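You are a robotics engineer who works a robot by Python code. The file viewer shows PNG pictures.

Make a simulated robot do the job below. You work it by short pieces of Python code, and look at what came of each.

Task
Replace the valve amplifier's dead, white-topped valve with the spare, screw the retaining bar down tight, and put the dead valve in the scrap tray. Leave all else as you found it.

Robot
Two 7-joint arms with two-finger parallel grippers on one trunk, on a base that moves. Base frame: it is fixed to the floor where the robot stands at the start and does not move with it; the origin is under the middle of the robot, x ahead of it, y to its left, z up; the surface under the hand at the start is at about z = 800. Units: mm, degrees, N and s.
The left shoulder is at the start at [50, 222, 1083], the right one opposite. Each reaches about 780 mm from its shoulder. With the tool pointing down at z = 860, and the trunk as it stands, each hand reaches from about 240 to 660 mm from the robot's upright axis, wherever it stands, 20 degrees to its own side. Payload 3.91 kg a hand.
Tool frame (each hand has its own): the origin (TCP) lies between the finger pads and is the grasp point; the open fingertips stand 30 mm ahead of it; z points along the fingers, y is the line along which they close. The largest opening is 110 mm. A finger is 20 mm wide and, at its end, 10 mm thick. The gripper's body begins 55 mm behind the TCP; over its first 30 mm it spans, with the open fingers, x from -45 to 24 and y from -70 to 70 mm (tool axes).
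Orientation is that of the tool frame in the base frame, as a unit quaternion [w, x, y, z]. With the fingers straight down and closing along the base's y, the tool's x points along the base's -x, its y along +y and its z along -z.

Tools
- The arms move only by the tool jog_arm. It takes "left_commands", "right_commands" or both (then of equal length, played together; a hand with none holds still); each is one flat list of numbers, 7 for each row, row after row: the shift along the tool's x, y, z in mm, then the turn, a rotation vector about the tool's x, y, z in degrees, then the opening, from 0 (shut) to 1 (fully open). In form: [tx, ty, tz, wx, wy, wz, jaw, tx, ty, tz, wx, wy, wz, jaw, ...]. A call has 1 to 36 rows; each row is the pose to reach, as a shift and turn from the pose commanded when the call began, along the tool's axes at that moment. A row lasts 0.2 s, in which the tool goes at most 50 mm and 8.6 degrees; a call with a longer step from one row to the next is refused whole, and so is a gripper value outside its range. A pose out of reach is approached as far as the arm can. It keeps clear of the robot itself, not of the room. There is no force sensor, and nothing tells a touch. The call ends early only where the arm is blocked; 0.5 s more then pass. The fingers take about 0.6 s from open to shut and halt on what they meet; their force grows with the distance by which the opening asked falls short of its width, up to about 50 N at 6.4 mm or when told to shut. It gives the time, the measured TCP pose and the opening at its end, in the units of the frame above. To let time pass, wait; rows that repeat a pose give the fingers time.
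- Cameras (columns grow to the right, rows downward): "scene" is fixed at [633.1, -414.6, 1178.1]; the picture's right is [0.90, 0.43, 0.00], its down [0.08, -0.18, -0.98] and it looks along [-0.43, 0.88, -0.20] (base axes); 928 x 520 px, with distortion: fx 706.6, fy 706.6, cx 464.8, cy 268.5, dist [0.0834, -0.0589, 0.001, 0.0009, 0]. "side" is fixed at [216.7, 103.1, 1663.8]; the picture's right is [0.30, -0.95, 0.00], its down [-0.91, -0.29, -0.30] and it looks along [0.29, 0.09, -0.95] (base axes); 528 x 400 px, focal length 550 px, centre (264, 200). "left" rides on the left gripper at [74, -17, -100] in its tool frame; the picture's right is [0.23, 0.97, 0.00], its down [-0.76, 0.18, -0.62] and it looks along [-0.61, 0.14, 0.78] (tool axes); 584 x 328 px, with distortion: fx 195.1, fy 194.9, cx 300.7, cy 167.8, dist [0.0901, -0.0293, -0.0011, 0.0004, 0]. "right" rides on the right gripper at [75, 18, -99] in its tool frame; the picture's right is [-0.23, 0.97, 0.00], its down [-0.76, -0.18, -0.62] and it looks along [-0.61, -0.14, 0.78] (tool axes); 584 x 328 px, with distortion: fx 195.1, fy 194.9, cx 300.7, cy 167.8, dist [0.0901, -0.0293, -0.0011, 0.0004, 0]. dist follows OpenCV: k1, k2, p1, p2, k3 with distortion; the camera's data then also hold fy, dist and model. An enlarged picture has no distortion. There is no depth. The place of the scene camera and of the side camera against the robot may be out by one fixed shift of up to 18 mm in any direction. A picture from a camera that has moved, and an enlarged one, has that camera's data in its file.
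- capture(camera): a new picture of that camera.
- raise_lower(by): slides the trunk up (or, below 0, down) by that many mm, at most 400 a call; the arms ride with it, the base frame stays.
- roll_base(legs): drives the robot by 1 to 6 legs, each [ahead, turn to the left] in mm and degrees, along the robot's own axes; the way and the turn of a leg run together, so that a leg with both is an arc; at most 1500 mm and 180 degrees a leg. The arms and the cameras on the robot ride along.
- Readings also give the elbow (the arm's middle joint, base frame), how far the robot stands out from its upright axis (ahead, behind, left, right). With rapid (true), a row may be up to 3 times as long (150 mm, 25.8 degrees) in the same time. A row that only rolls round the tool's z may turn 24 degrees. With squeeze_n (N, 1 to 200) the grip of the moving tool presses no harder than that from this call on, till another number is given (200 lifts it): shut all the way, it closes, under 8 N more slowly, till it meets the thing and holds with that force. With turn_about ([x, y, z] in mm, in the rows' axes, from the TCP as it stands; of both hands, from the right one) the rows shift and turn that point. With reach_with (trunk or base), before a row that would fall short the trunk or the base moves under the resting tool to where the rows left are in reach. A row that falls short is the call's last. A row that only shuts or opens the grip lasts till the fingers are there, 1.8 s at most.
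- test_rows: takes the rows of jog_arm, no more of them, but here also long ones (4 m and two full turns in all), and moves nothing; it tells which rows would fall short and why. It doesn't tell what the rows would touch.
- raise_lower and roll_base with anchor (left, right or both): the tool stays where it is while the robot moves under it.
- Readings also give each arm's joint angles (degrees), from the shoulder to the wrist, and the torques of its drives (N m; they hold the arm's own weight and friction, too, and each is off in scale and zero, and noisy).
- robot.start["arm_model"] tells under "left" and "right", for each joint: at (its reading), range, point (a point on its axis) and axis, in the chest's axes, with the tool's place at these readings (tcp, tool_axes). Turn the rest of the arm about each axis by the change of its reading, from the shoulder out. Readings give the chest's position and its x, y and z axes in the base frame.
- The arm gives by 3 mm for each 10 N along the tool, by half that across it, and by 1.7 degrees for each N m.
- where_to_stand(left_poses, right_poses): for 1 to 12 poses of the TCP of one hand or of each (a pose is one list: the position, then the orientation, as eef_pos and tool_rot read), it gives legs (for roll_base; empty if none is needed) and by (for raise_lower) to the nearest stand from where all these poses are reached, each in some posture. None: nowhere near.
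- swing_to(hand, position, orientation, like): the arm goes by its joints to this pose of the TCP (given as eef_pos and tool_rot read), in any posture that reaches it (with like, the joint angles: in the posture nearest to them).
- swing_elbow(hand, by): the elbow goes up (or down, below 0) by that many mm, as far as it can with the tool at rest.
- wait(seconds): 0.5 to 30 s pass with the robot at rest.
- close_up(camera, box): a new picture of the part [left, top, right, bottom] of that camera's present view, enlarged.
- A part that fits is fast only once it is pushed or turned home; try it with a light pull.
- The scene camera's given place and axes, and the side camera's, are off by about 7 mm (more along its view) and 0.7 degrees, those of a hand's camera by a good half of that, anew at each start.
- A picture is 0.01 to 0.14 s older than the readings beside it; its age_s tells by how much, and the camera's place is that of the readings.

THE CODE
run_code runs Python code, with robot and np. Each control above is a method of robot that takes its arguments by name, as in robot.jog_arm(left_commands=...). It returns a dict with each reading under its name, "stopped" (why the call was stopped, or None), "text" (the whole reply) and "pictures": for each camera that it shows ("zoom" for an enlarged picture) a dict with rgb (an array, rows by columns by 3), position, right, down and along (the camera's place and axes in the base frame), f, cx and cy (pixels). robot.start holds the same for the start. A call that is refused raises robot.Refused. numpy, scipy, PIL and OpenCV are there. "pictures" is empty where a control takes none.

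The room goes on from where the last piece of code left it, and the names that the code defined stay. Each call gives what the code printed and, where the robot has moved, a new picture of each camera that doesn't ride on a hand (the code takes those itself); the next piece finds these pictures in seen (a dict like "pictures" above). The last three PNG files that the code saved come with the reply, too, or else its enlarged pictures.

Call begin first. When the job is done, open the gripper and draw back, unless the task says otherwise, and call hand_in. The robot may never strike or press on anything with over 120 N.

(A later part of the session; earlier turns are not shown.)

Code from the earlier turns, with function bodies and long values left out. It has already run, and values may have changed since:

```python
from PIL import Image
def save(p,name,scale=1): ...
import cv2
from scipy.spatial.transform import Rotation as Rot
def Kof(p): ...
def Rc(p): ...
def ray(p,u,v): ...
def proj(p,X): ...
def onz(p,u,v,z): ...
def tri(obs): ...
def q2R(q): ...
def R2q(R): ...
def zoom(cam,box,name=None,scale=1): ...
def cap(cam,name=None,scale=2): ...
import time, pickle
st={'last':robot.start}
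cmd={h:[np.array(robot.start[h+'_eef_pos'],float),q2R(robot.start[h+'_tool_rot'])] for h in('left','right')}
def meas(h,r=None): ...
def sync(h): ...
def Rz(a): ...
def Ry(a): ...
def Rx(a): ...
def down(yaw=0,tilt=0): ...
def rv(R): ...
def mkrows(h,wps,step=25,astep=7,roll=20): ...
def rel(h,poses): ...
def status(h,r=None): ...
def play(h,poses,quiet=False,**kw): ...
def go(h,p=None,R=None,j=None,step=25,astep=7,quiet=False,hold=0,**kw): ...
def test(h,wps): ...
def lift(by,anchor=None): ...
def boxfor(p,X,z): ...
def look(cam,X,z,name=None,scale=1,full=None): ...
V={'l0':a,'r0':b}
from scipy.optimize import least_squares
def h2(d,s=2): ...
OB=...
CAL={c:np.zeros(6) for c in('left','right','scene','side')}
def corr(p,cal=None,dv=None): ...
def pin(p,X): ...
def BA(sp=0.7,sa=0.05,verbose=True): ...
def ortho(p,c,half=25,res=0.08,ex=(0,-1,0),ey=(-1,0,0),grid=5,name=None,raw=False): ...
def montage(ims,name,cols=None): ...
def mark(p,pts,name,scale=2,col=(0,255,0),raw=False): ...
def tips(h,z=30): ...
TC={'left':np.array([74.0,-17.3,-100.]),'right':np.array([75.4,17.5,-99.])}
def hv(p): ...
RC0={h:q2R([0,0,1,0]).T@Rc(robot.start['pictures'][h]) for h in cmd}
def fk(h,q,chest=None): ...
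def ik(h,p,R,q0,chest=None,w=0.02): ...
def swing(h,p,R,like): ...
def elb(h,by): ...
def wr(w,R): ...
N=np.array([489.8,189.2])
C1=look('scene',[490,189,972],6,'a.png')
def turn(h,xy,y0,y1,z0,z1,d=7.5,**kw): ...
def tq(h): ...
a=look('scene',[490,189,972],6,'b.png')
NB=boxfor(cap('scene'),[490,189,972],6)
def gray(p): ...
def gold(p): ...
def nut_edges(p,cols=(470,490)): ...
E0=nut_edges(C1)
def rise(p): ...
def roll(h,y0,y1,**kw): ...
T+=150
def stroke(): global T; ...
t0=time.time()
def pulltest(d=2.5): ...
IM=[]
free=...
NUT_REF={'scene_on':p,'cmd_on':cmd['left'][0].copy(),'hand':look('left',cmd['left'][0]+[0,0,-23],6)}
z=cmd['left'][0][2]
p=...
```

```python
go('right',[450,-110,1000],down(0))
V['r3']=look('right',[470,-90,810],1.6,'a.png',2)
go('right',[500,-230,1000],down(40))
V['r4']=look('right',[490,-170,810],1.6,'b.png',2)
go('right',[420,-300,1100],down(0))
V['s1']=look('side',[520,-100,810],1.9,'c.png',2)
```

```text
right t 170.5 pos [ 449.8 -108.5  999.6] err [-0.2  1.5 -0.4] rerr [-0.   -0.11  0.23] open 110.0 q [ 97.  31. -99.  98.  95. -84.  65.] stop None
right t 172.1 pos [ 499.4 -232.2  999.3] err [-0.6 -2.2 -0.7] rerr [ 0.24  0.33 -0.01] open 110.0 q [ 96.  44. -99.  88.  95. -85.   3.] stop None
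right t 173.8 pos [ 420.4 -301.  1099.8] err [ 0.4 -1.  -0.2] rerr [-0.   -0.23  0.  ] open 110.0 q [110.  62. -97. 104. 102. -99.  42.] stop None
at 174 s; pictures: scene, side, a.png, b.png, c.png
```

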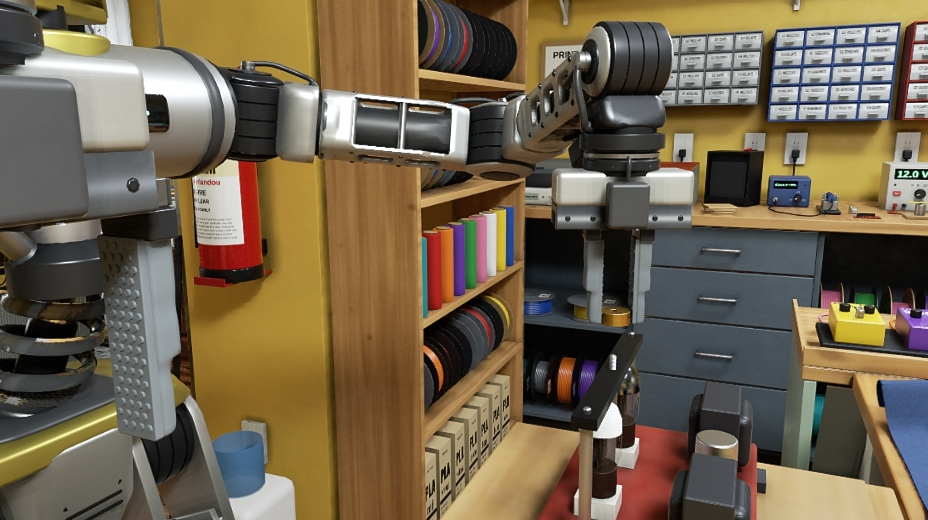

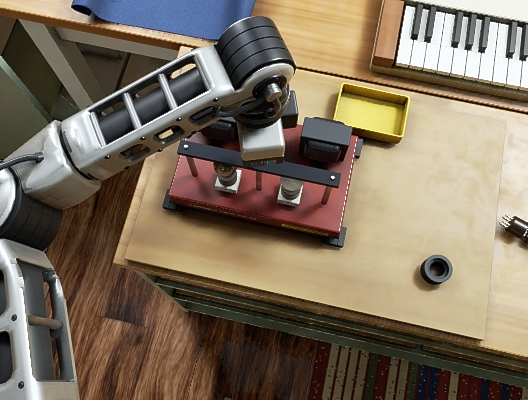

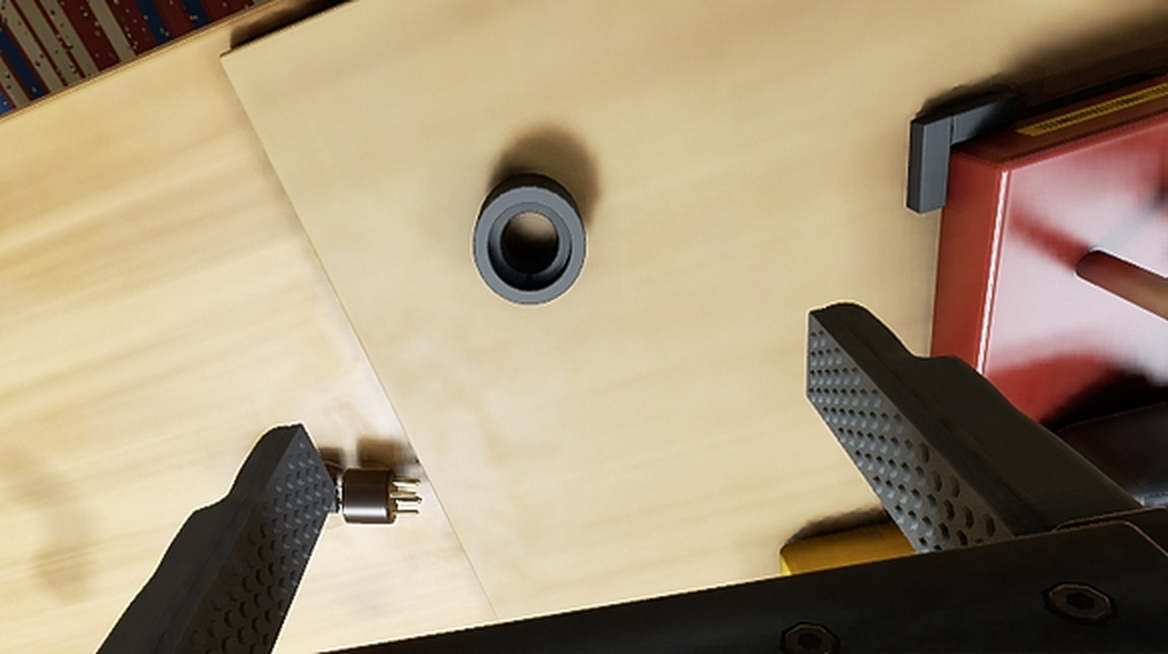

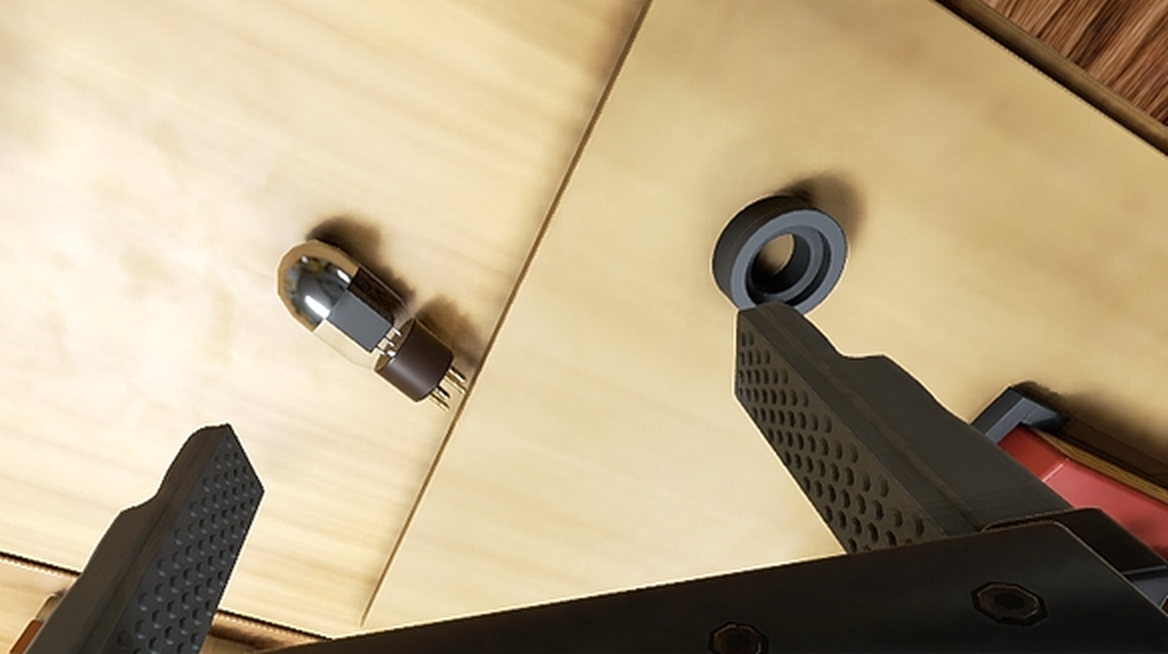

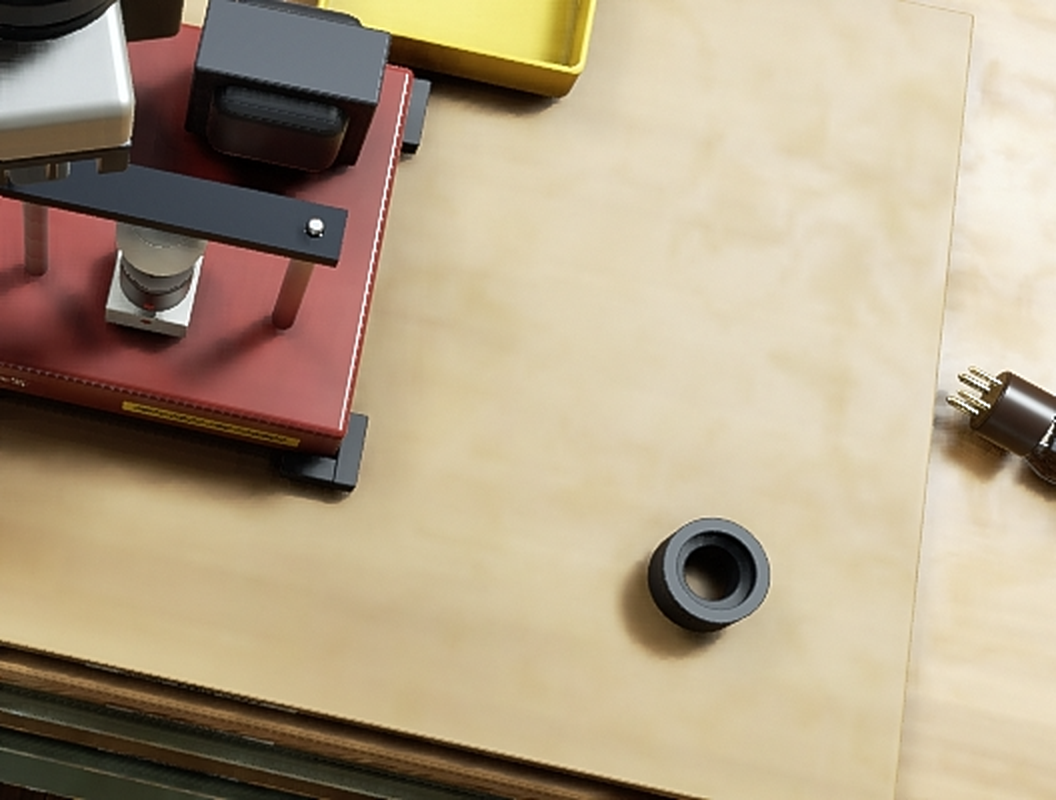

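```python
OB['r3']=h2(dict(ring=(529,246),brT=(923,122),brB=(911,119),bdF=(222,57)))
OB['r4']=h2(dict(ring=(790,265),brB=(1010,386),bdB=(364,626)))
OB['s1']=h2(dict(ring=(716,569),brT=(355,485),brB=(351,491),bdB=(974,15),sR=(316,226),dotD=(146,321),bRB=(348,211)))
OB['r2'].update(h2(dict(brT=(262,22),brB=(265,13))))
V['s2']=dict(seen['side']);V['s2']['cam']='side'; OB['s2']=dict(bdF=(485,339),ring=(438,268))
FT=[('r3',110,[(301,424),(337,478),(808,312),(807,394)]),('r4',110,[(229,424),(264,490),(737,311),(735,392)]),('r1',110,[(205,215),(249,294),(826,78),(823,175)]),('r2',110,[(128,187),(171,268),(747,53),(745,148)]),
('l0',110,[(276,372),(276,452),(970,518),(920,603)]),('l2',110,[(258,405),(260,485),(896,540),(854,620)])]
FT[0]=('r3',110,[(301,424),None,(808,312),(807,394)])
def toolview(p):
    q=dict(p); q['position']=TC[p['cam']].copy(); q['right'],q['down'],q['along']=RC0[p['cam']].T; return q
def BA(sp=0.8,sa=0.08,verbose=True):
    names=sorted({k for o in OB.values() for k in o}); cams=list(CAL); hvv=[v for v in OB if V[v]['cam'] in cmd]
    X0=np.array([tri([(corr(V[v]),*o[k]) for v,o in OB.items() if k in o])[0] for k in names])
    x0=np.r_[X0.ravel(),np.concatenate([CAL[c] for c in cams]),np.zeros(6*len(hvv)),9.5,1.2]
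    n=len(names)*3
    def f(x,det=False):
        X=dict(zip(names,x[:n].reshape(-1,3))); cal=dict(zip(cams,x[n:n+24].reshape(4,6))); dv=dict(zip(hvv,x[n+24:-2].reshape(-1,6))); a,dl=x[-2:]
        res=[];D={}
        for v,o in OB.items():
            q=corr(V[v],cal[V[v]['cam']],dv.get(v)); e=pin(q,np.array([X[k] for k in o]))-np.array(list(o.values())); res.append(e.ravel()/0.6); D[v]=e
        for v,w,uv in FT:
            q=corr(toolview(V[v]),cal[V[v]['cam']]); w=w/2+dl
            P=[[a,-w,30],[-a,-w,30],[a,w,30],[-a,w,30]]
            e=np.array([pin(q,np.array(P[i]))[0]-((np.array(uv[i])+.5)/2-.5) for i in range(4) if uv[i]]); res.append(e.ravel()/1.2); D['ft'+v]=e
        res.append([(a-9.5)/.7,(dl-1.2)/.4])
        for c in cams: res.append(cal[c]/(np.array([3,3,3,.3,.3,.3]) if c in cmd else np.array([12,12,12,.6,.6,.6])))
        for v in hvv: res.append(dv[v]/np.array([sp]*3+[sa]*3))
        return (X,cal,dv,D) if det else np.concatenate(res)
    s=least_squares(f,x0,loss='soft_l1',f_scale=2); X,cal,dv,D=f(s.x,True)
    sd=np.sqrt(np.diag(np.linalg.inv(s.jac.T@s.jac)))
    if verbose:
        for i,k in enumerate(names): print(k,X[k],sd[3*i:3*i+3])
        for i,c in enumerate(cams): print(c,cal[c],sd[n+6*i:n+6*i+6])
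        for v in D: print(v,'rms',np.sqrt((D[v]**2).mean()).round(2),'max',np.abs(D[v]).max().round(2),dv.get(v))
        print(s.x[-2:])
    return X,cal,dv
X,cal,dv=BA()
```

```text
bLB [490.79 305.14 966.73] [0.57 0.76 1.02]
bLF [471.28 303.78 966.35] [0.55 0.75 1.02]
bRB [507.81  74.63 966.3 ] [0.51 0.47 0.9 ]
bRF [488.39  73.09 965.69] [0.48 0.47 0.9 ]
bdB [ 745.61 -182.63  812.12] [1.91 1.12 2.49]
bdF [ 369.37 -208.73  813.68] [0.91 2.3  5.59]
brB [445.96  35.92 813.27] [0.78 0.66 1.51]
brT [445.99  35.81 823.46] [0.81 0.65 1.67]
cap [579.39 195.66 915.42] [0.69 0.54 1.13]
dLB [507.81 159.86 871.82] [0.56 0.6  1.25]
dRB [511.25 123.94 873.72] [0.56 0.57 1.24]
dotD [475.97 138.22 868.34] [0.76 0.47 2.15]
dotG [468.94 237.96 867.9 ] [0.84 0.77 2.46]
gLB [501.13 257.88 872.85] [0.62 0.76 1.33]
gRB [504.14 222.79 874.3 ] [0.56 0.61 1.27]
ring [ 451.33 -114.13  835.69] [0.78 0.75 1.54]
sC [489.73 189.38 978.85] [0.46 0.43 0.86]
sL [482.05 293.73 970.17] [0.54 0.71 1.  ]
sR [497.01  84.58 969.3 ] [0.49 0.45 0.89]
left [-0.74  0.63  3.61  0.06 -0.07  0.12] [0.43 0.37 0.82 0.12 0.14 0.1 ]
right [-3.79  7.28  2.36 -0.34  0.09  0.25] [0.5  0.49 0.85 0.17 0.16 0.1 ]
scene [ 5.91 -4.27 -4.61 -0.21 -0.51  0.36] [1.5  2.16 3.51 0.17 0.15 0.16]
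side [  2.92  -8.44 -17.14   0.22   0.27   0.52] [2.3  2.11 2.34 0.15 0.16 0.11]
l0 rms 0.43 max 0.91 [-0.98  0.5   0.47  0.02  0.03  0.  ]
l1 rms 0.32 max 0.7 [-1.12 -0.24 -0.77 -0.01  0.04  0.03]
l2 rms 0.43 max 0.84 [ 0.44 -0.5  -0.46 -0.01 -0.01 -0.01]
l3 rms 0.46 max 0.86 [-0.04 -0.29 -0.29  0.   -0.02 -0.07]
s0 rms 0.27 max 0.57 None
r1 rms 0.44 max 0.87 [ 0.97  0.04  0.56  0.03 -0.04 -0.  ]
r2 rms 0.24 max 0.54 [-0.66  0.41 -0.22  0.03  0.05  0.01]
c0 rms 0.41 max 1.05 None
r3 rms 0.28 max 0.47 [ 1.02  0.58  0.6   0.03 -0.05 -0.  ]
r4 rms 0.32 max 0.6 [ 0.25 -0.48 -0.01 -0.03 -0.02  0.01]
s1 rms 0.24 max 0.54 None
s2 rms 0.5 max 0.93 None
ftr3 rms 0.52 max 0.95 None
ftr4 rms 0.48 max 0.86 None
ftr1 rms 0.55 max 1.04 None
ftr2 rms 0.66 max 1.14 None
ftl0 rms 4.24 max 11.73 None
ftl2 rms 3.2 max 8.94 None
[9.15 1.39]
at 174 s; pictures: none, as the robot has not moved
```

```python
FT[4]=('l0',110,[(276,372),None,(970,518),(920,603)]); FT[5]=('l2',110,[(258,405),None,(896,540),(854,620)])
X,cal,dv=BA(verbose=False); CAL.update(cal); LM=X
for k in('bLB','bRF','brB','bdB','ring','sC','sL','sR','dRB','dLB'): print(k,X[k])
print(cal)
go('left',[410,120,1040],quiet=True)
go('left',None,down(94.5),quiet=True)
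NP=np.array([395.,20.])
go('left',[*NP,1000],quiet=True)
go('left',[*NP,856],step=15)
go('right',[400,-220,960],down(70,15))
a=look('right',[*NP,820],5,'a.png',2); mark(a,[[*NP,812],[*NP,824]]+tips('left'),'a.png')
```

```text
bLB [491.2  305.15 966.39]
bRF [488.27  73.05 965.49]
brB [445.84  35.96 813.07]
bdB [ 744.86 -182.99  812.32]
ring [ 451.07 -114.1   835.38]
sC [489.87 189.35 978.56]
sL [482.44 293.76 969.83]
sR [496.92  84.53 969.09]
dRB [511.25 123.82 873.53]
dLB [507.9  159.74 871.61]
{'left': array([-0.66,  0.16,  3.7 ,  0.03, -0.11,  0.26]), 'right': array([-3.75,  7.26,  2.48, -0.32,  0.06,  0.29]), 'scene': array([ 4.64, -4.26, -4.06, -0.23, -0.37,  0.39]), 'side': array([  2.51,  -8.26, -16.92,   0.23,   0.3 ,   0.61])}
!! clock: 176.8
left_eef_pos: [410.7, 120.5, 1040.8]
left_tool_rot: [-0.002, 0.471, 0.882, -0.003]
left_opening: 25.2
left_joint angles: [139.9, 15.0, -146.5, 107.4, -41.6, 51.1, 172.5]
left_joint torques: [10.75, 1.0, 3.22, -3.46, -0.15, 0.16, -0.02]
left_elbow: [251.5, 290.7, 1397.8]
left hand out of reach, approached as far as the arm can: row 1 (row 1: joint 3, 7 at its end (1 is at the shoulder); short by 1.0 mm and 11.0 degrees)
right_eef_pos: [420.5, -301.2, 1099.4]
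right_tool_rot: [0.0, -0.001, 1.0, -0.001]
right_opening: 110.0
right_joint angles: [111.4, 62.3, -97.8, 104.3, 102.3, -98.4, 42.2]
right_joint torques: [10.68, -4.47, 6.8, -0.99, 0.11, -0.05, 0.16]
right_elbow: [196.2, -476.6, 1242.9]
left joints allow a turn about the tool's z of: [360.0, 0.0]
trunk travel left (down, up): [-430.0, 52.0]
robot x, y, heading: [0.0, -0.2, 0.1]
stands out: [472.0, 293.0, 353.0, 542.0]
chest position: [0.2, 0.3, 1189.9]
chest axes: [[1.0, 0.0, 0.0001], [0.0, 1.0, 0.0004], [-0.0001, -0.0004, 1.0]]
left t 176.8 pos [ 410.7  120.5 1040.8] err [0.7 0.5 0.8] rerr [  -0.55   -0.13 -150.7 ] open 25.2 q [ 140.   15. -146.  107.  -42.   51.  172.] stop None
Traceback (most recent call last):
  File "code25", line 7, in <module>
    go('left',None,down(94.5),quiet=True)
    ~~^^^^^^^^^^^^^^^^^^^^^^^^^^^^^^^^^^^
  File "code4", line 51, in go
    return play(h,ps,quiet,**kw)
  File "code4", line 45, in play
    print('!!',r['text']); status(h); raise RuntimeError('stopped')
                                      ^^^^^^^^^^^^^^^^^^^^^^^^^^^^^
RuntimeError: stopped
at 177 s; pictures: scene, side
```

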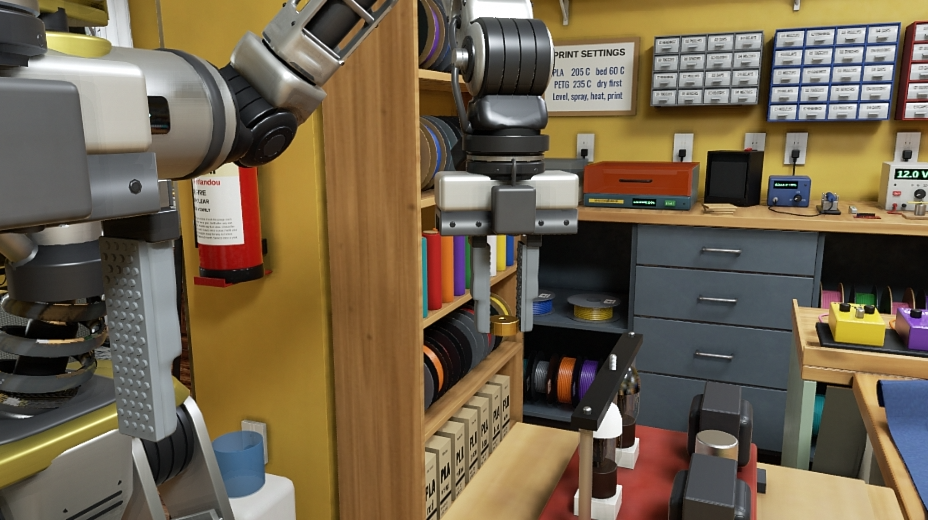

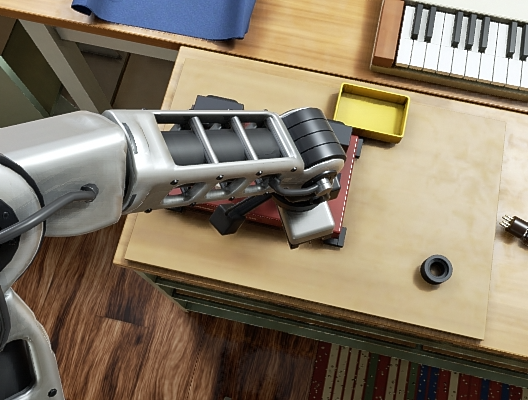

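```python
def yawof(R): return np.degrees(np.arctan2(-R[1,0],-R[0,0]))
print(yawof(meas('left')[1]))
r=robot.jog_arm(left_commands=[0,0,0,0,0,20,0, 0,0,0,0,0,40,0, 0,0,0,0,0,40,0]); st['last']=r
print(yawof(meas('left')[1])); sync('left'); status('left')
y=yawof(cmd['left'][1])%360
go('left',[410,120,1040],down(y)); roll('left',y,94.5)
elb('left',-140)
```

```text
-56.20579150479549
-96.1618225617214
left t 177.8 pos [ 413.2  121.2 1040.6] err [0. 0. 0.] rerr [0. 0. 0.] open 25.2 q [ 132.   24. -135.  107.  -56.   60.  142.] stop None
left t 178.4 pos [ 408.6  118.7 1040.9] err [-1.4 -1.3  0.9] rerr [-0.17 -0.15 -0.08] open 25.2 q [ 132.   25. -133.  109.  -58.   61.  144.] stop None
left t 180.7 pos [ 408.5  118.9 1041. ] err [-1.5 -1.1  1. ] rerr [ 0.01 -0.16 -0.2 ] open 25.2 q [ 113.   35. -110.  109.  -74.   78.  -17.] stop None
left t 182.3 pos [ 408.5  119.3 1040.6] err [-1.5 -0.7  0.6] rerr [ 0.    0.   -0.04] open 25.2 q [ 78.  34. -68. 108. -95. 108. -14.] stop None
elbow [304.6, 371.4, 1143.8] chest [-1.0, 0.9, 1189.8]
at 182 s; pictures: scene, side
```

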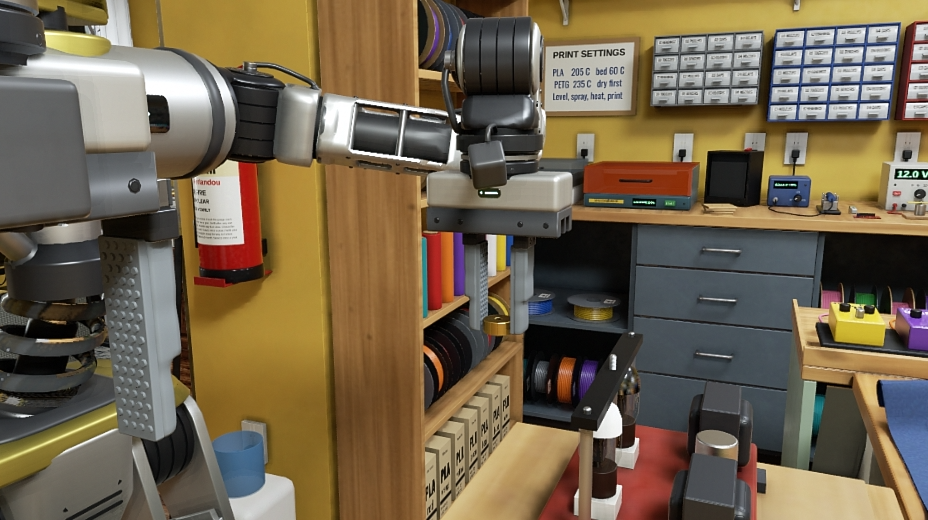

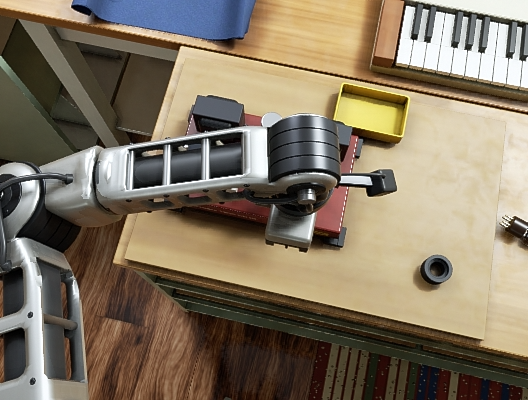

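```python
ERR={'left':[],'right':[]}
_play=play
def play(h,poses,quiet=False,**kw):
    r=_play(h,poses,quiet,**kw); p,R=meas(h); ERR[h].append(np.r_[p-cmd[h][0],rv(R@cmd[h][1].T)]); return r
def recenter(h,n=6):
    e=np.mean(ERR[h][-n:],0); print('recenter',h,e,np.std(ERR[h][-n:],0)); cmd[h][0]=cmd[h][0]+e[:3]; cmd[h][1]=Rot.from_rotvec(e[3:],degrees=True).as_matrix()@cmd[h][1]; ERR[h].clear()
NP=np.array([400.,15.])
go('left',[*NP,1040],down(94.5),quiet=True)
for z in (1000,960,920,890,870): go('left',[*NP,z],step=15)
recenter('left')
go('left',[*NP,856],down(94.5),step=15)
go('right',[400,-230,1000],down(0),quiet=True)
go('right',[400,-210,950],down(75,25))
a=look('right',[*NP,820],5); mark(a,[[*NP,812],[*NP,824]]+tips('left'),'a.png')
```

```text
left t 184.7 pos [ 398.8   12.9 1000.5] err [-1.2 -2.1  0.5] rerr [ 0.01 -0.16 -0.13] open 25.2 q [ 83.  18. -83. 100. -96.  96.  -4.] stop None
left t 185.6 pos [399.8  13.7 960.4] err [-0.2 -1.3  0.4] rerr [ 0.    0.   -0.04] open 25.2 q [  80.   18.  -86.   99. -100.   92.   -4.] stop None
left t 186.6 pos [398.6  13.5 916.5] err [-1.4 -1.5 -3.5] rerr [ 0.01 -0.16 -0.04] open 25.2 q [  76.   18.  -90.   98. -104.   88.   -5.] stop None
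left t 187.5 pos [398.8  12.8 890.2] err [-1.2 -2.2  0.2] rerr [ 0.    0.   -0.13] open 25.2 q [  73.   17.  -92.   96. -107.   85.   -6.] stop None
left t 188.2 pos [398.1  13.8 868.9] err [-1.9 -1.2 -1.1] rerr [ 0.    0.   -0.04] open 25.2 q [  71.   17.  -93.   94. -109.   83.   -6.] stop None
recenter left [-1.33 -1.6  -0.48  0.   -0.08 -0.07] [0.61 0.4  1.46 0.   0.08 0.04]
left t 188.7 pos [399.   14.  855.1] err [-1.  -1.  -0.9] rerr [ 0.01 -0.16 -0.13] open 25.2 q [  70.   17.  -94.   93. -110.   82.   -7.] stop None
right t 193.0 pos [ 399.6 -210.7  950.3] err [-0.4 -0.7  0.3] rerr [0.23 0.26 0.17] open 110.0 q [  92.   67. -104.  117.   98.  -56.  -31.] stop None
at 193 s; pictures: scene, side, a.png
```

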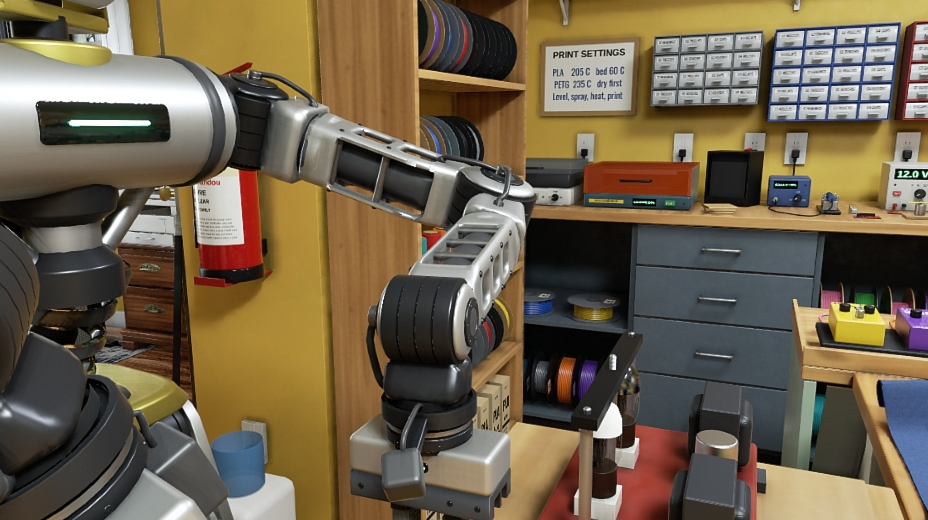

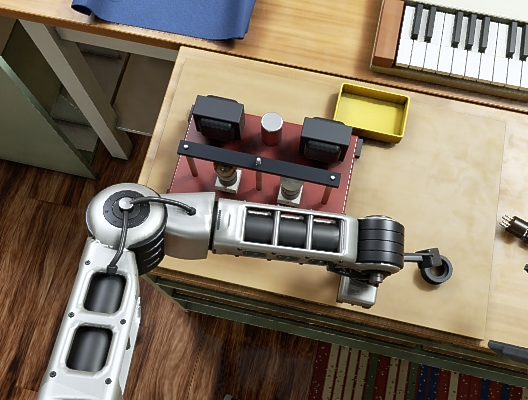

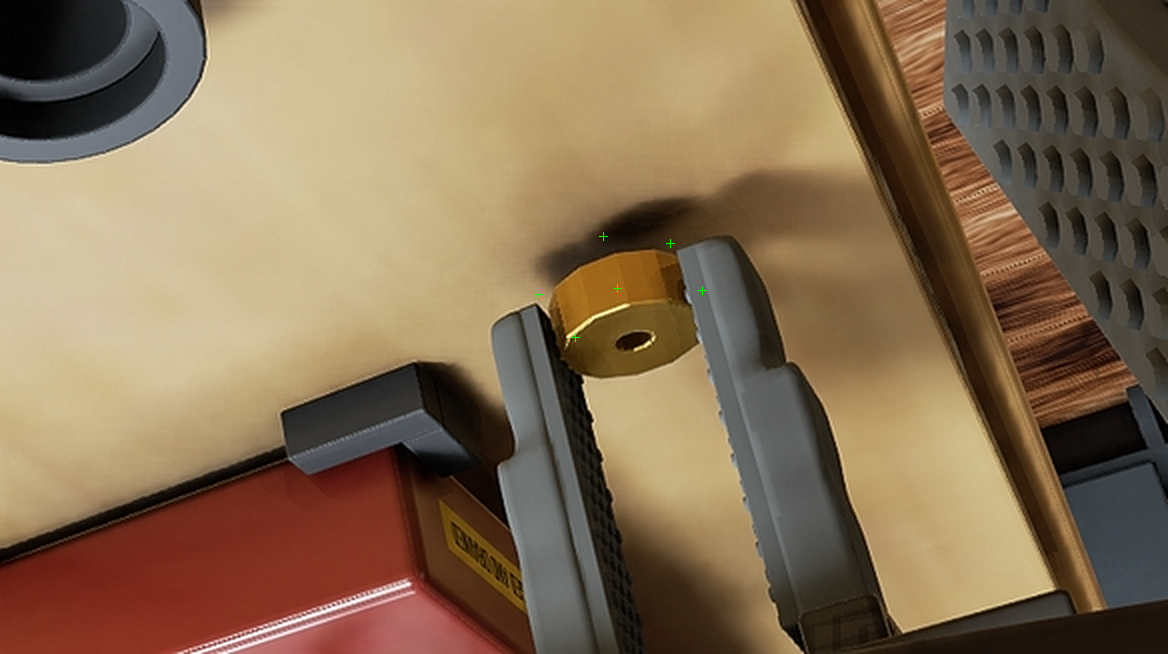

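```python
def track(ref,new,box):
    x0,y0,x1,y1=box; T_=gray(ref)[y0:y1,x0:x1]; m=cv2.matchTemplate(gray(new),T_,cv2.TM_CCOEFF_NORMED); _,s,_,(u,v)=cv2.minMaxLoc(m)
    def sub(a,b,c): return 0.5*(a-c)/(a-2*b+c)
    du=sub(*m[v,u-1:u+2]) if 0<u<m.shape[1]-1 else 0; dv=sub(*m[v-1:v+2,u]) if 0<v<m.shape[0]-1 else 0
    return np.array([u+du-x0,v+dv-y0]),round(s,2)
BX=boxfor(cap('right'),[*NP,820],5); ref=zoom('right',BX)
for z in (850,847,845,843.5,842):
    go('left',[*NP,z],step=3,quiet=True); n=zoom('right',BX); print(z,meas('left')[0],track(ref,n,(285,135,340,185)),st['last']['left_joint torques'])
save(n,'a.png',2)
```

```text
850 [400.1  14.3 850.7] (array([ -2.46, -13.34], dtype=float32), 0.93) [11.59, -0.53, 5.45, 2.1, -0.16, -0.05, -0.05]
847 [398.2  13.9 846.7] (array([ -1.2 , -18.99], dtype=float32), 0.93) [11.4, -0.71, 5.33, 1.88, -0.15, -0.05, -0.07]
845 [398.2  13.8 846.6] (array([ -1.06, -19.91], dtype=float32), 0.92) [11.71, -0.66, 5.49, 2.19, -0.06, 0.05, -0.04]
843.5 [398.5  16.  844.7] (array([ -3.76, -22.99], dtype=float32), 0.86) [11.35, -0.02, 5.35, 1.88, -0.15, -0.05, -0.08]
842 [400.5  16.3 843.6] (array([ -4.84, -25.05], dtype=float32), 0.81) [11.05, -0.68, 4.86, 1.61, -0.09, -0.05, -0.09]
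at 196 s; pictures: scene, side, a.png
```

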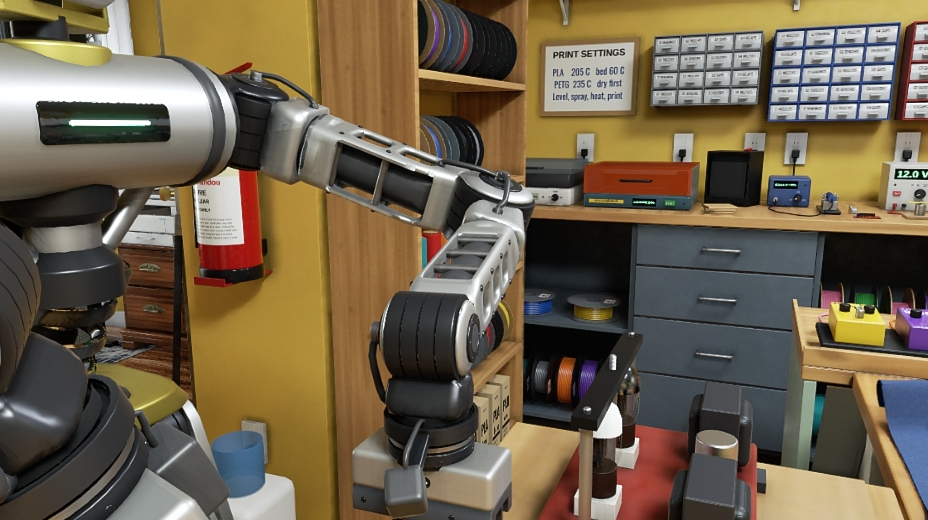

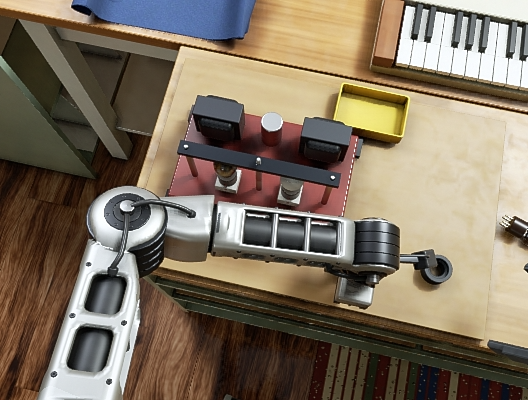

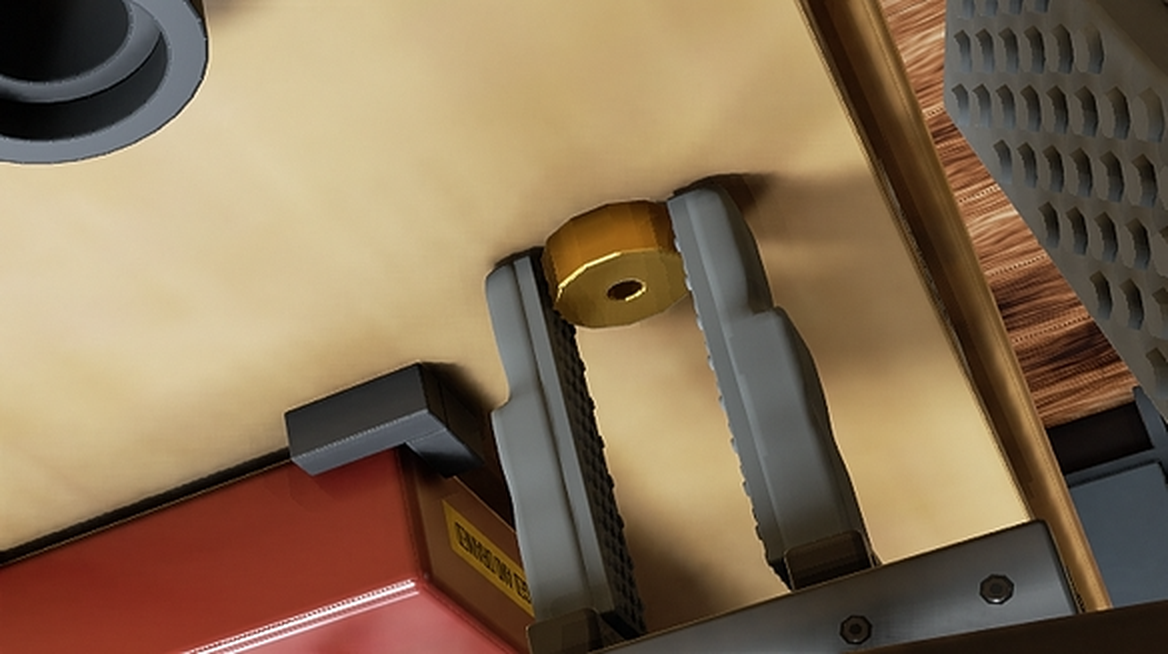

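```python
go('left',[*NP,842.5],j=0.38,hold=2)
n2=zoom('right',BX,'a.png',1.5); print(track(n,n2,(285,110,335,160)))
go('left',[*NP,900],step=15)
NUTV=look('left',[*NP,822],6); ortho(hv(NUTV),[*NP,822],20,name='b.png')
go('left',[*NP,1030],quiet=True)
go('right',[400,-260,1020],down(45,10),quiet=True)
BYAW=94.2
go('left',[*N,1030],down(BYAW),j=0.36)
b=look('left',[490,189,964],1.8,'c.png',2)
```

```text
left t 196.6 pos [400.4  16.3 843.3] err [0.4 1.3 0.8] rerr [ 0.    0.   -0.04] open 42.1 q [  70.   17.  -94.   93. -110.   82.   -7.] stop None
(array([0.11, 0.07], dtype=float32), 0.9)
left t 197.9 pos [397.9  15.6 902.3] err [-2.1  0.6  2.3] rerr [ 0.01 -0.16 -0.04] open 42.1 q [  75.   18.  -90.   98. -105.   88.   -5.] stop None
left t 203.0 pos [ 491.8  190.  1030.3] err [2.  0.8 0.3] rerr [-0.08  0.08  0.17] open 40.0 q [ 87.  39. -78.  90. -92. 100. -36.] stop None
at 203 s; pictures: scene, side, a.png, b.png, c.png
```

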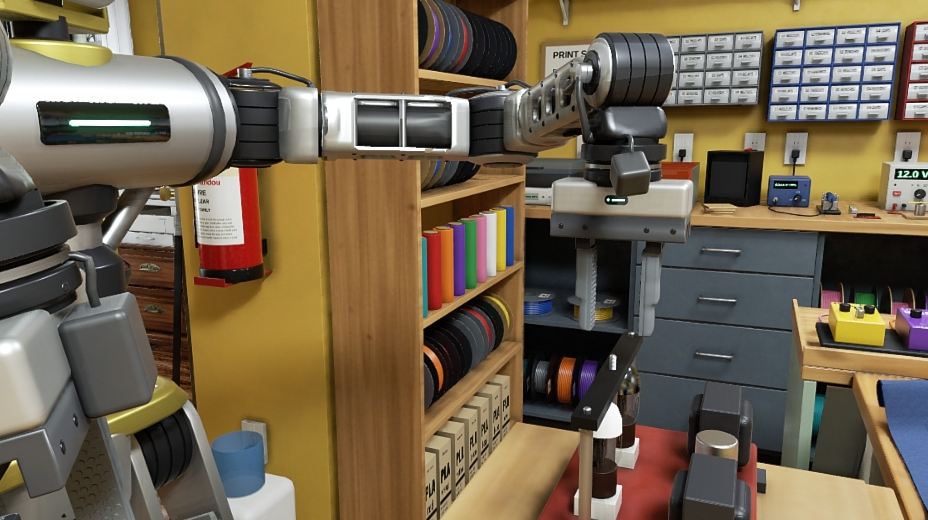

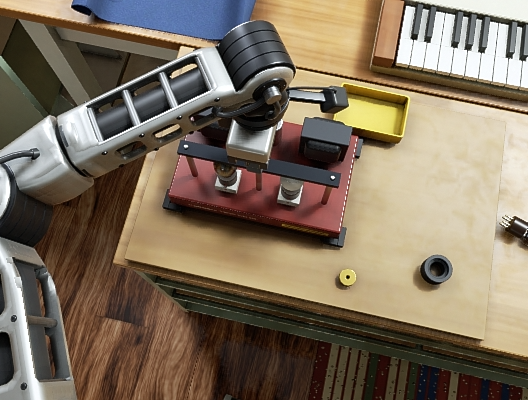

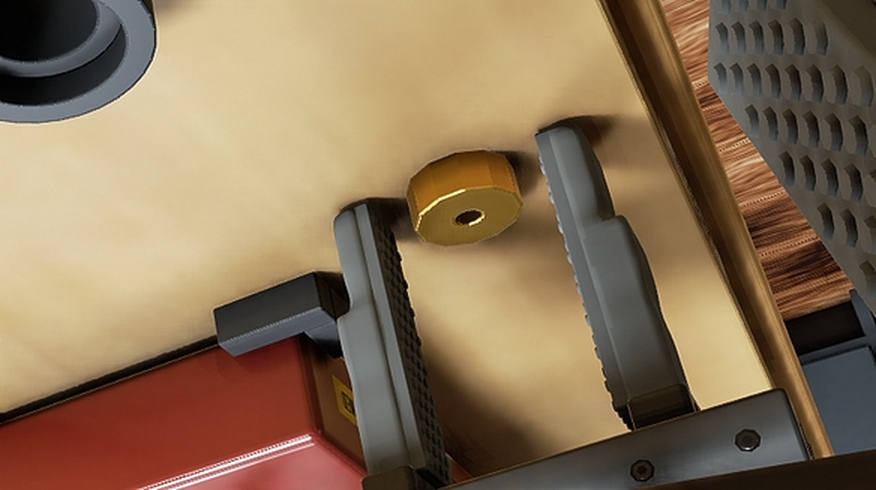

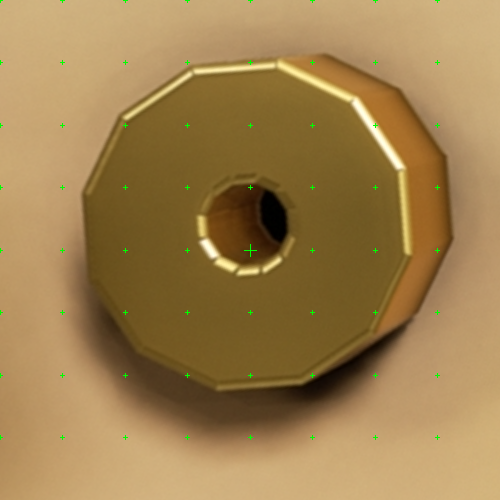

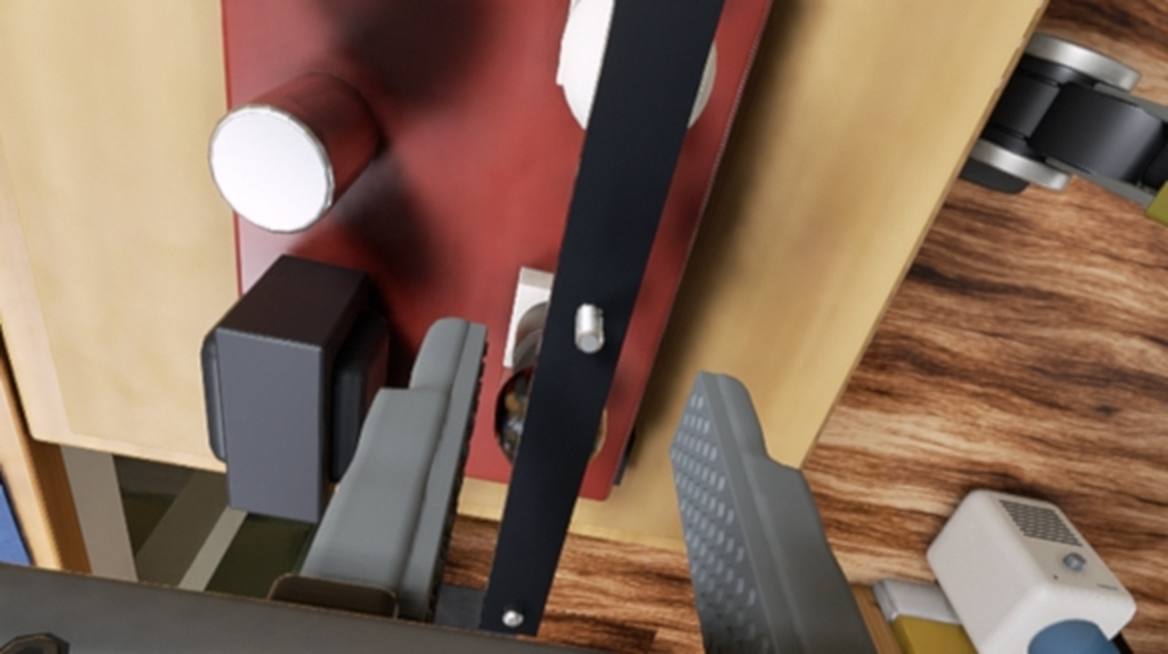

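```python
BYAW=94.0
go('left',[*N,1000],down(BYAW),step=10)
go('left',[*N,988],step=4)
a=look('scene',[490,189,965],6,'a.png')
b=look('left',[490,189,964],4); ortho(hv(b),[*N,964.5],25,name='b.png')
```

```text
left t 204.0 pos [ 490.7  190.  1000.7] err [0.9 0.8 0.7] rerr [-0.08 -0.08 -0.11] open 40.0 q [ 84.  39. -79.  90. -95.  96. -36.] stop None
left t 205.0 pos [488.6 190.5 987.6] err [-1.2  1.3 -0.4] rerr [-0.08 -0.08 -0.11] open 40.0 q [ 82.  40. -80.  90. -96.  95. -36.] stop None
at 205 s; pictures: scene, side, a.png, b.png
```

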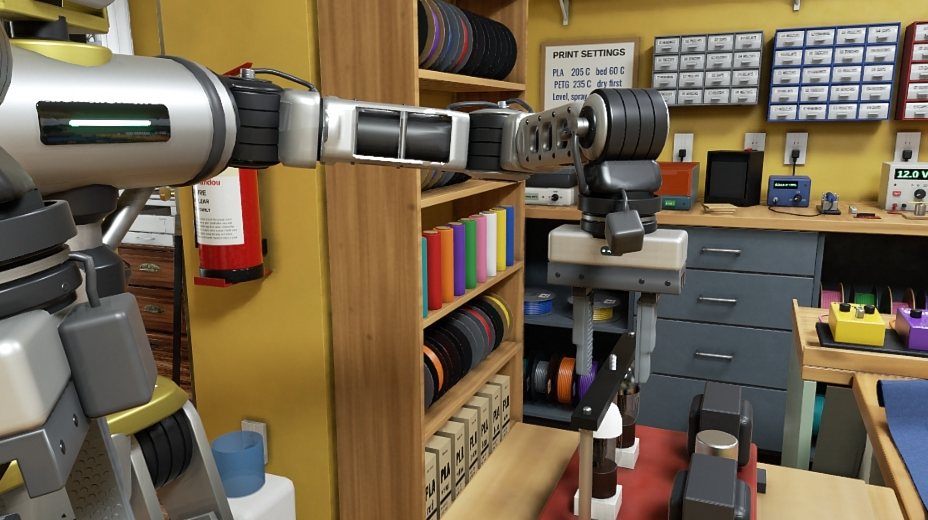

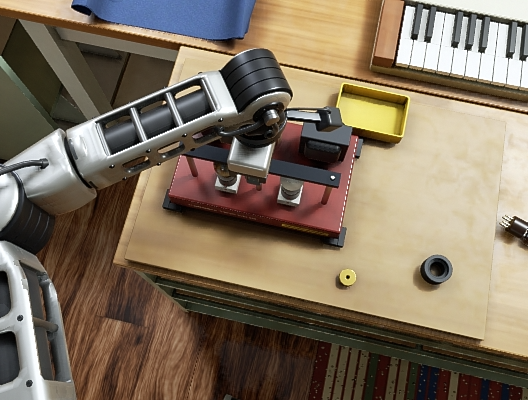

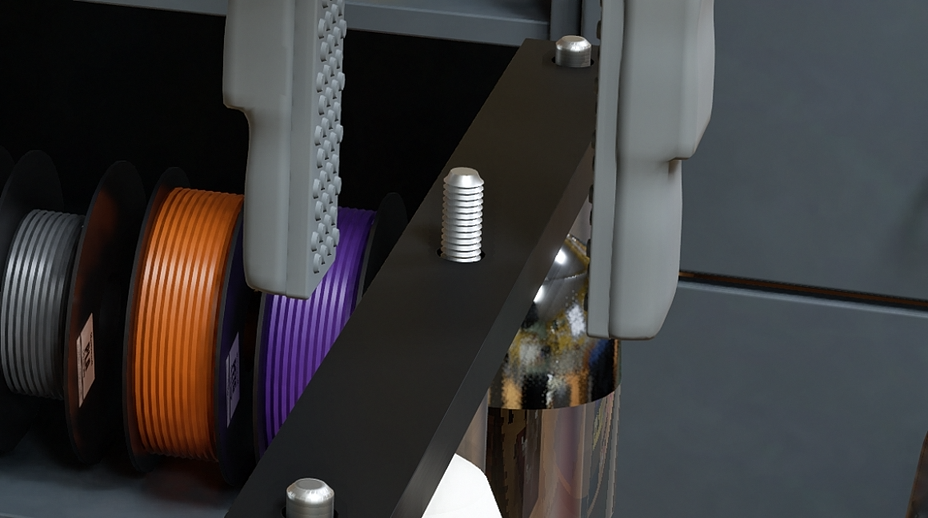

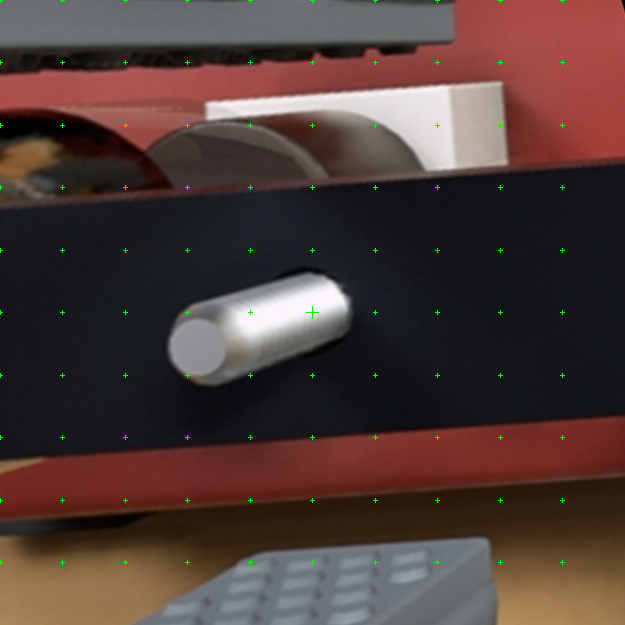

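```python
go('left',j=0.0,hold=2,squeeze_n=40); tq('left')
SB=boxfor(cap('scene'),[490,170,965],4)
BAR_REF={'hand':look('left',[490,189,964],2),'hand6':look('left',[490,189,964],6),'scene':zoom('scene',SB),'side':look('side',[490,189,964],3),'cmd':cmd['left'][0].copy()}
go('left',[*N,993],step=2); tq('left')
a=zoom('scene',SB,'a.png')
go('left',[*N,1003],step=2); tq('left')
a=zoom('scene',SB,'b.png'); BAR_REF['scene_up']=a
```

```text
left t 206.4 pos [488.7 190.5 988.1] err [-1.1  1.3  0.1] rerr [-0.08 -0.08 -0.11] open 19.6 q [ 82.  40. -80.  90. -96.  95. -36.] stop None
   tq [12.4, 0.95, 5.67, 0.95, -0.03, 0.04, -0.04]
left t 207.5 pos [489.3 188.4 992.1] err [-0.5 -0.8 -0.9] rerr [-0.08 -0.08 -0.11] open 19.6 q [ 83.  40. -80.  91. -96.  96. -36.] stop None
   tq [13.24, 0.48, 6.13, 0.65, 0.05, 0.12, -0.08]
left t 208.8 pos [ 489.6  190.  1002.7] err [-0.2  0.8 -0.3] rerr [-0.08 -0.08 -0.11] open 19.6 q [ 84.  40. -79.  91. -95.  97. -36.] stop None
   tq [13.17, 0.44, 6.05, 0.88, -0.03, 0.1, -0.07]
at 209 s; pictures: scene, side, a.png, b.png
```

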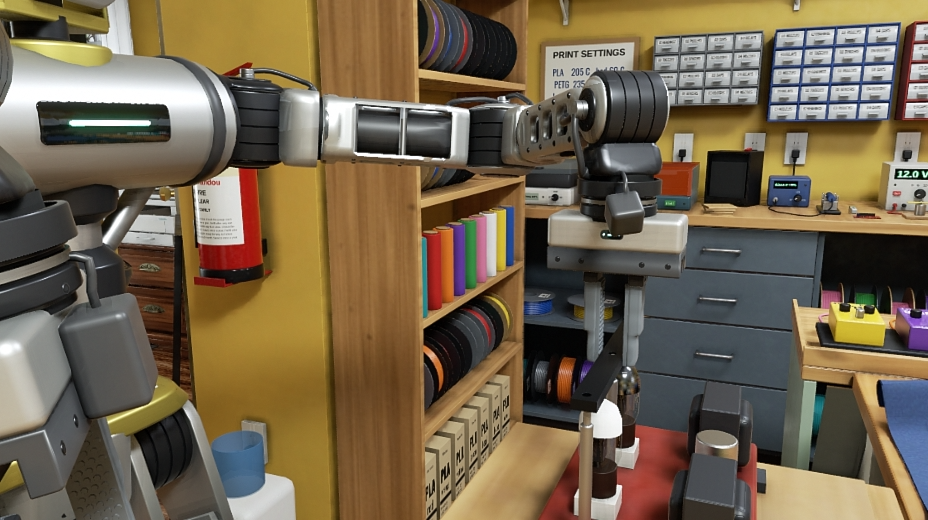

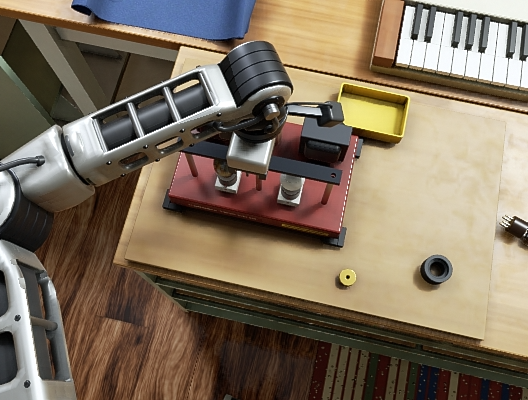

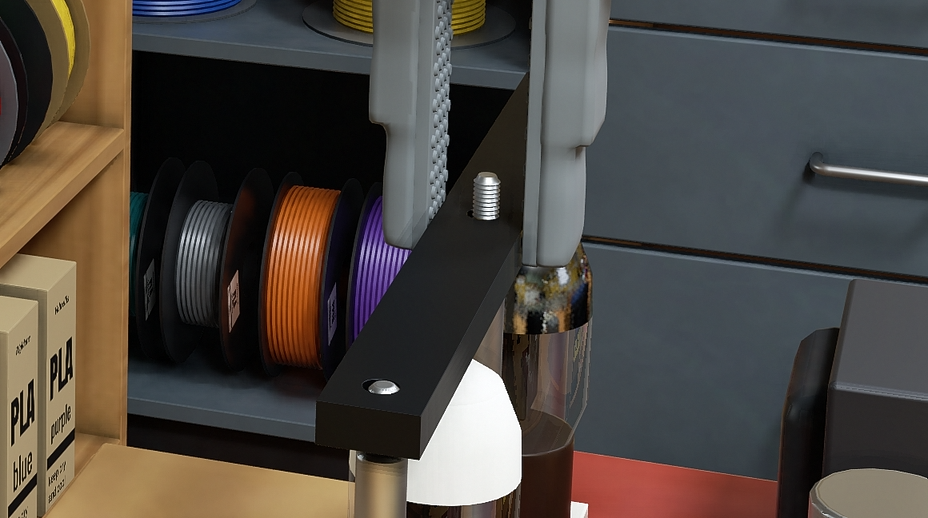

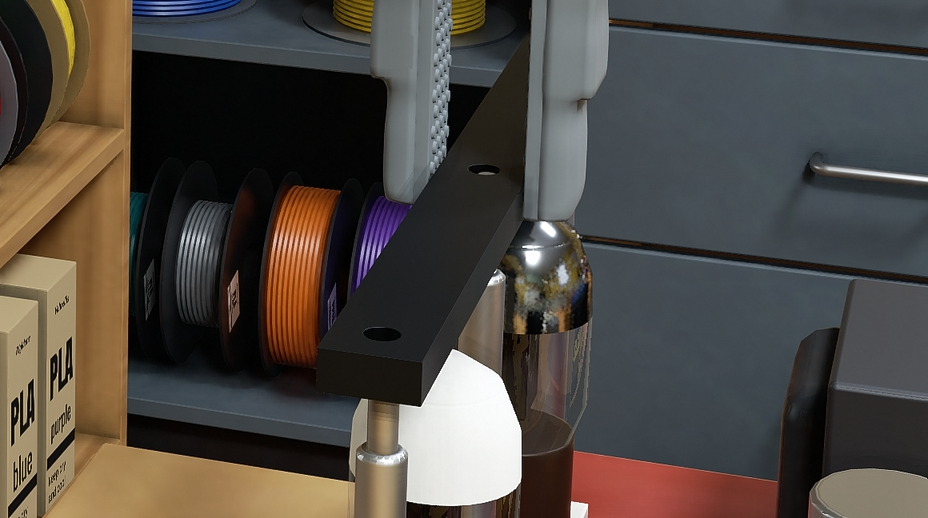

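```python
go('left',[*N,1014],step=2); tq('left'); BAR_REF['scene_up2']=zoom('scene',SB); BAR_REF['hand_up2']=look('left',[490,189,985],2)
go('left',[*N,1035],step=7)
BP=np.array([380.,185.])
go('left',[*BP,1035],step=15,quiet=True)
go('left',[*BP,858],step=15)
go('right',[400,-150,950],down(75,25))
a=look('right',[385,130,820],4,'a.png',2)
b=look('left',[*BP,830],1.5,'b.png',1.5)
```

```text
left t 210.5 pos [ 489.   189.7 1015.2] err [-0.8  0.5  1.2] rerr [-0.08 -0.08 -0.11] open 19.6 q [ 85.  40. -79.  90. -94.  98. -36.] stop None
   tq [13.21, 0.41, 6.15, 0.49, 0.04, 0.12, -0.07]
left t 211.5 pos [ 488.9  188.7 1035.7] err [-0.9 -0.5  0.7] rerr [-0.08 -0.08 -0.11] open 19.6 q [ 87.  39. -78.  90. -92. 100. -36.] stop None
left t 216.2 pos [379.6 184.5 859.1] err [-0.4 -0.5  1.1] rerr [-0.08 -0.08 -0.11] open 19.6 q [  66.   49.  -88.  113. -111.   81.  -21.] stop None
right t 217.9 pos [ 400.2 -149.5  951. ] err [0.2 0.5 1. ] rerr [-0.08  0.3   0.16] open 110.0 q [  92.   58. -104.  118.   93.  -55.  -18.] stop None
at 218 s; pictures: scene, side, a.png, b.png
```

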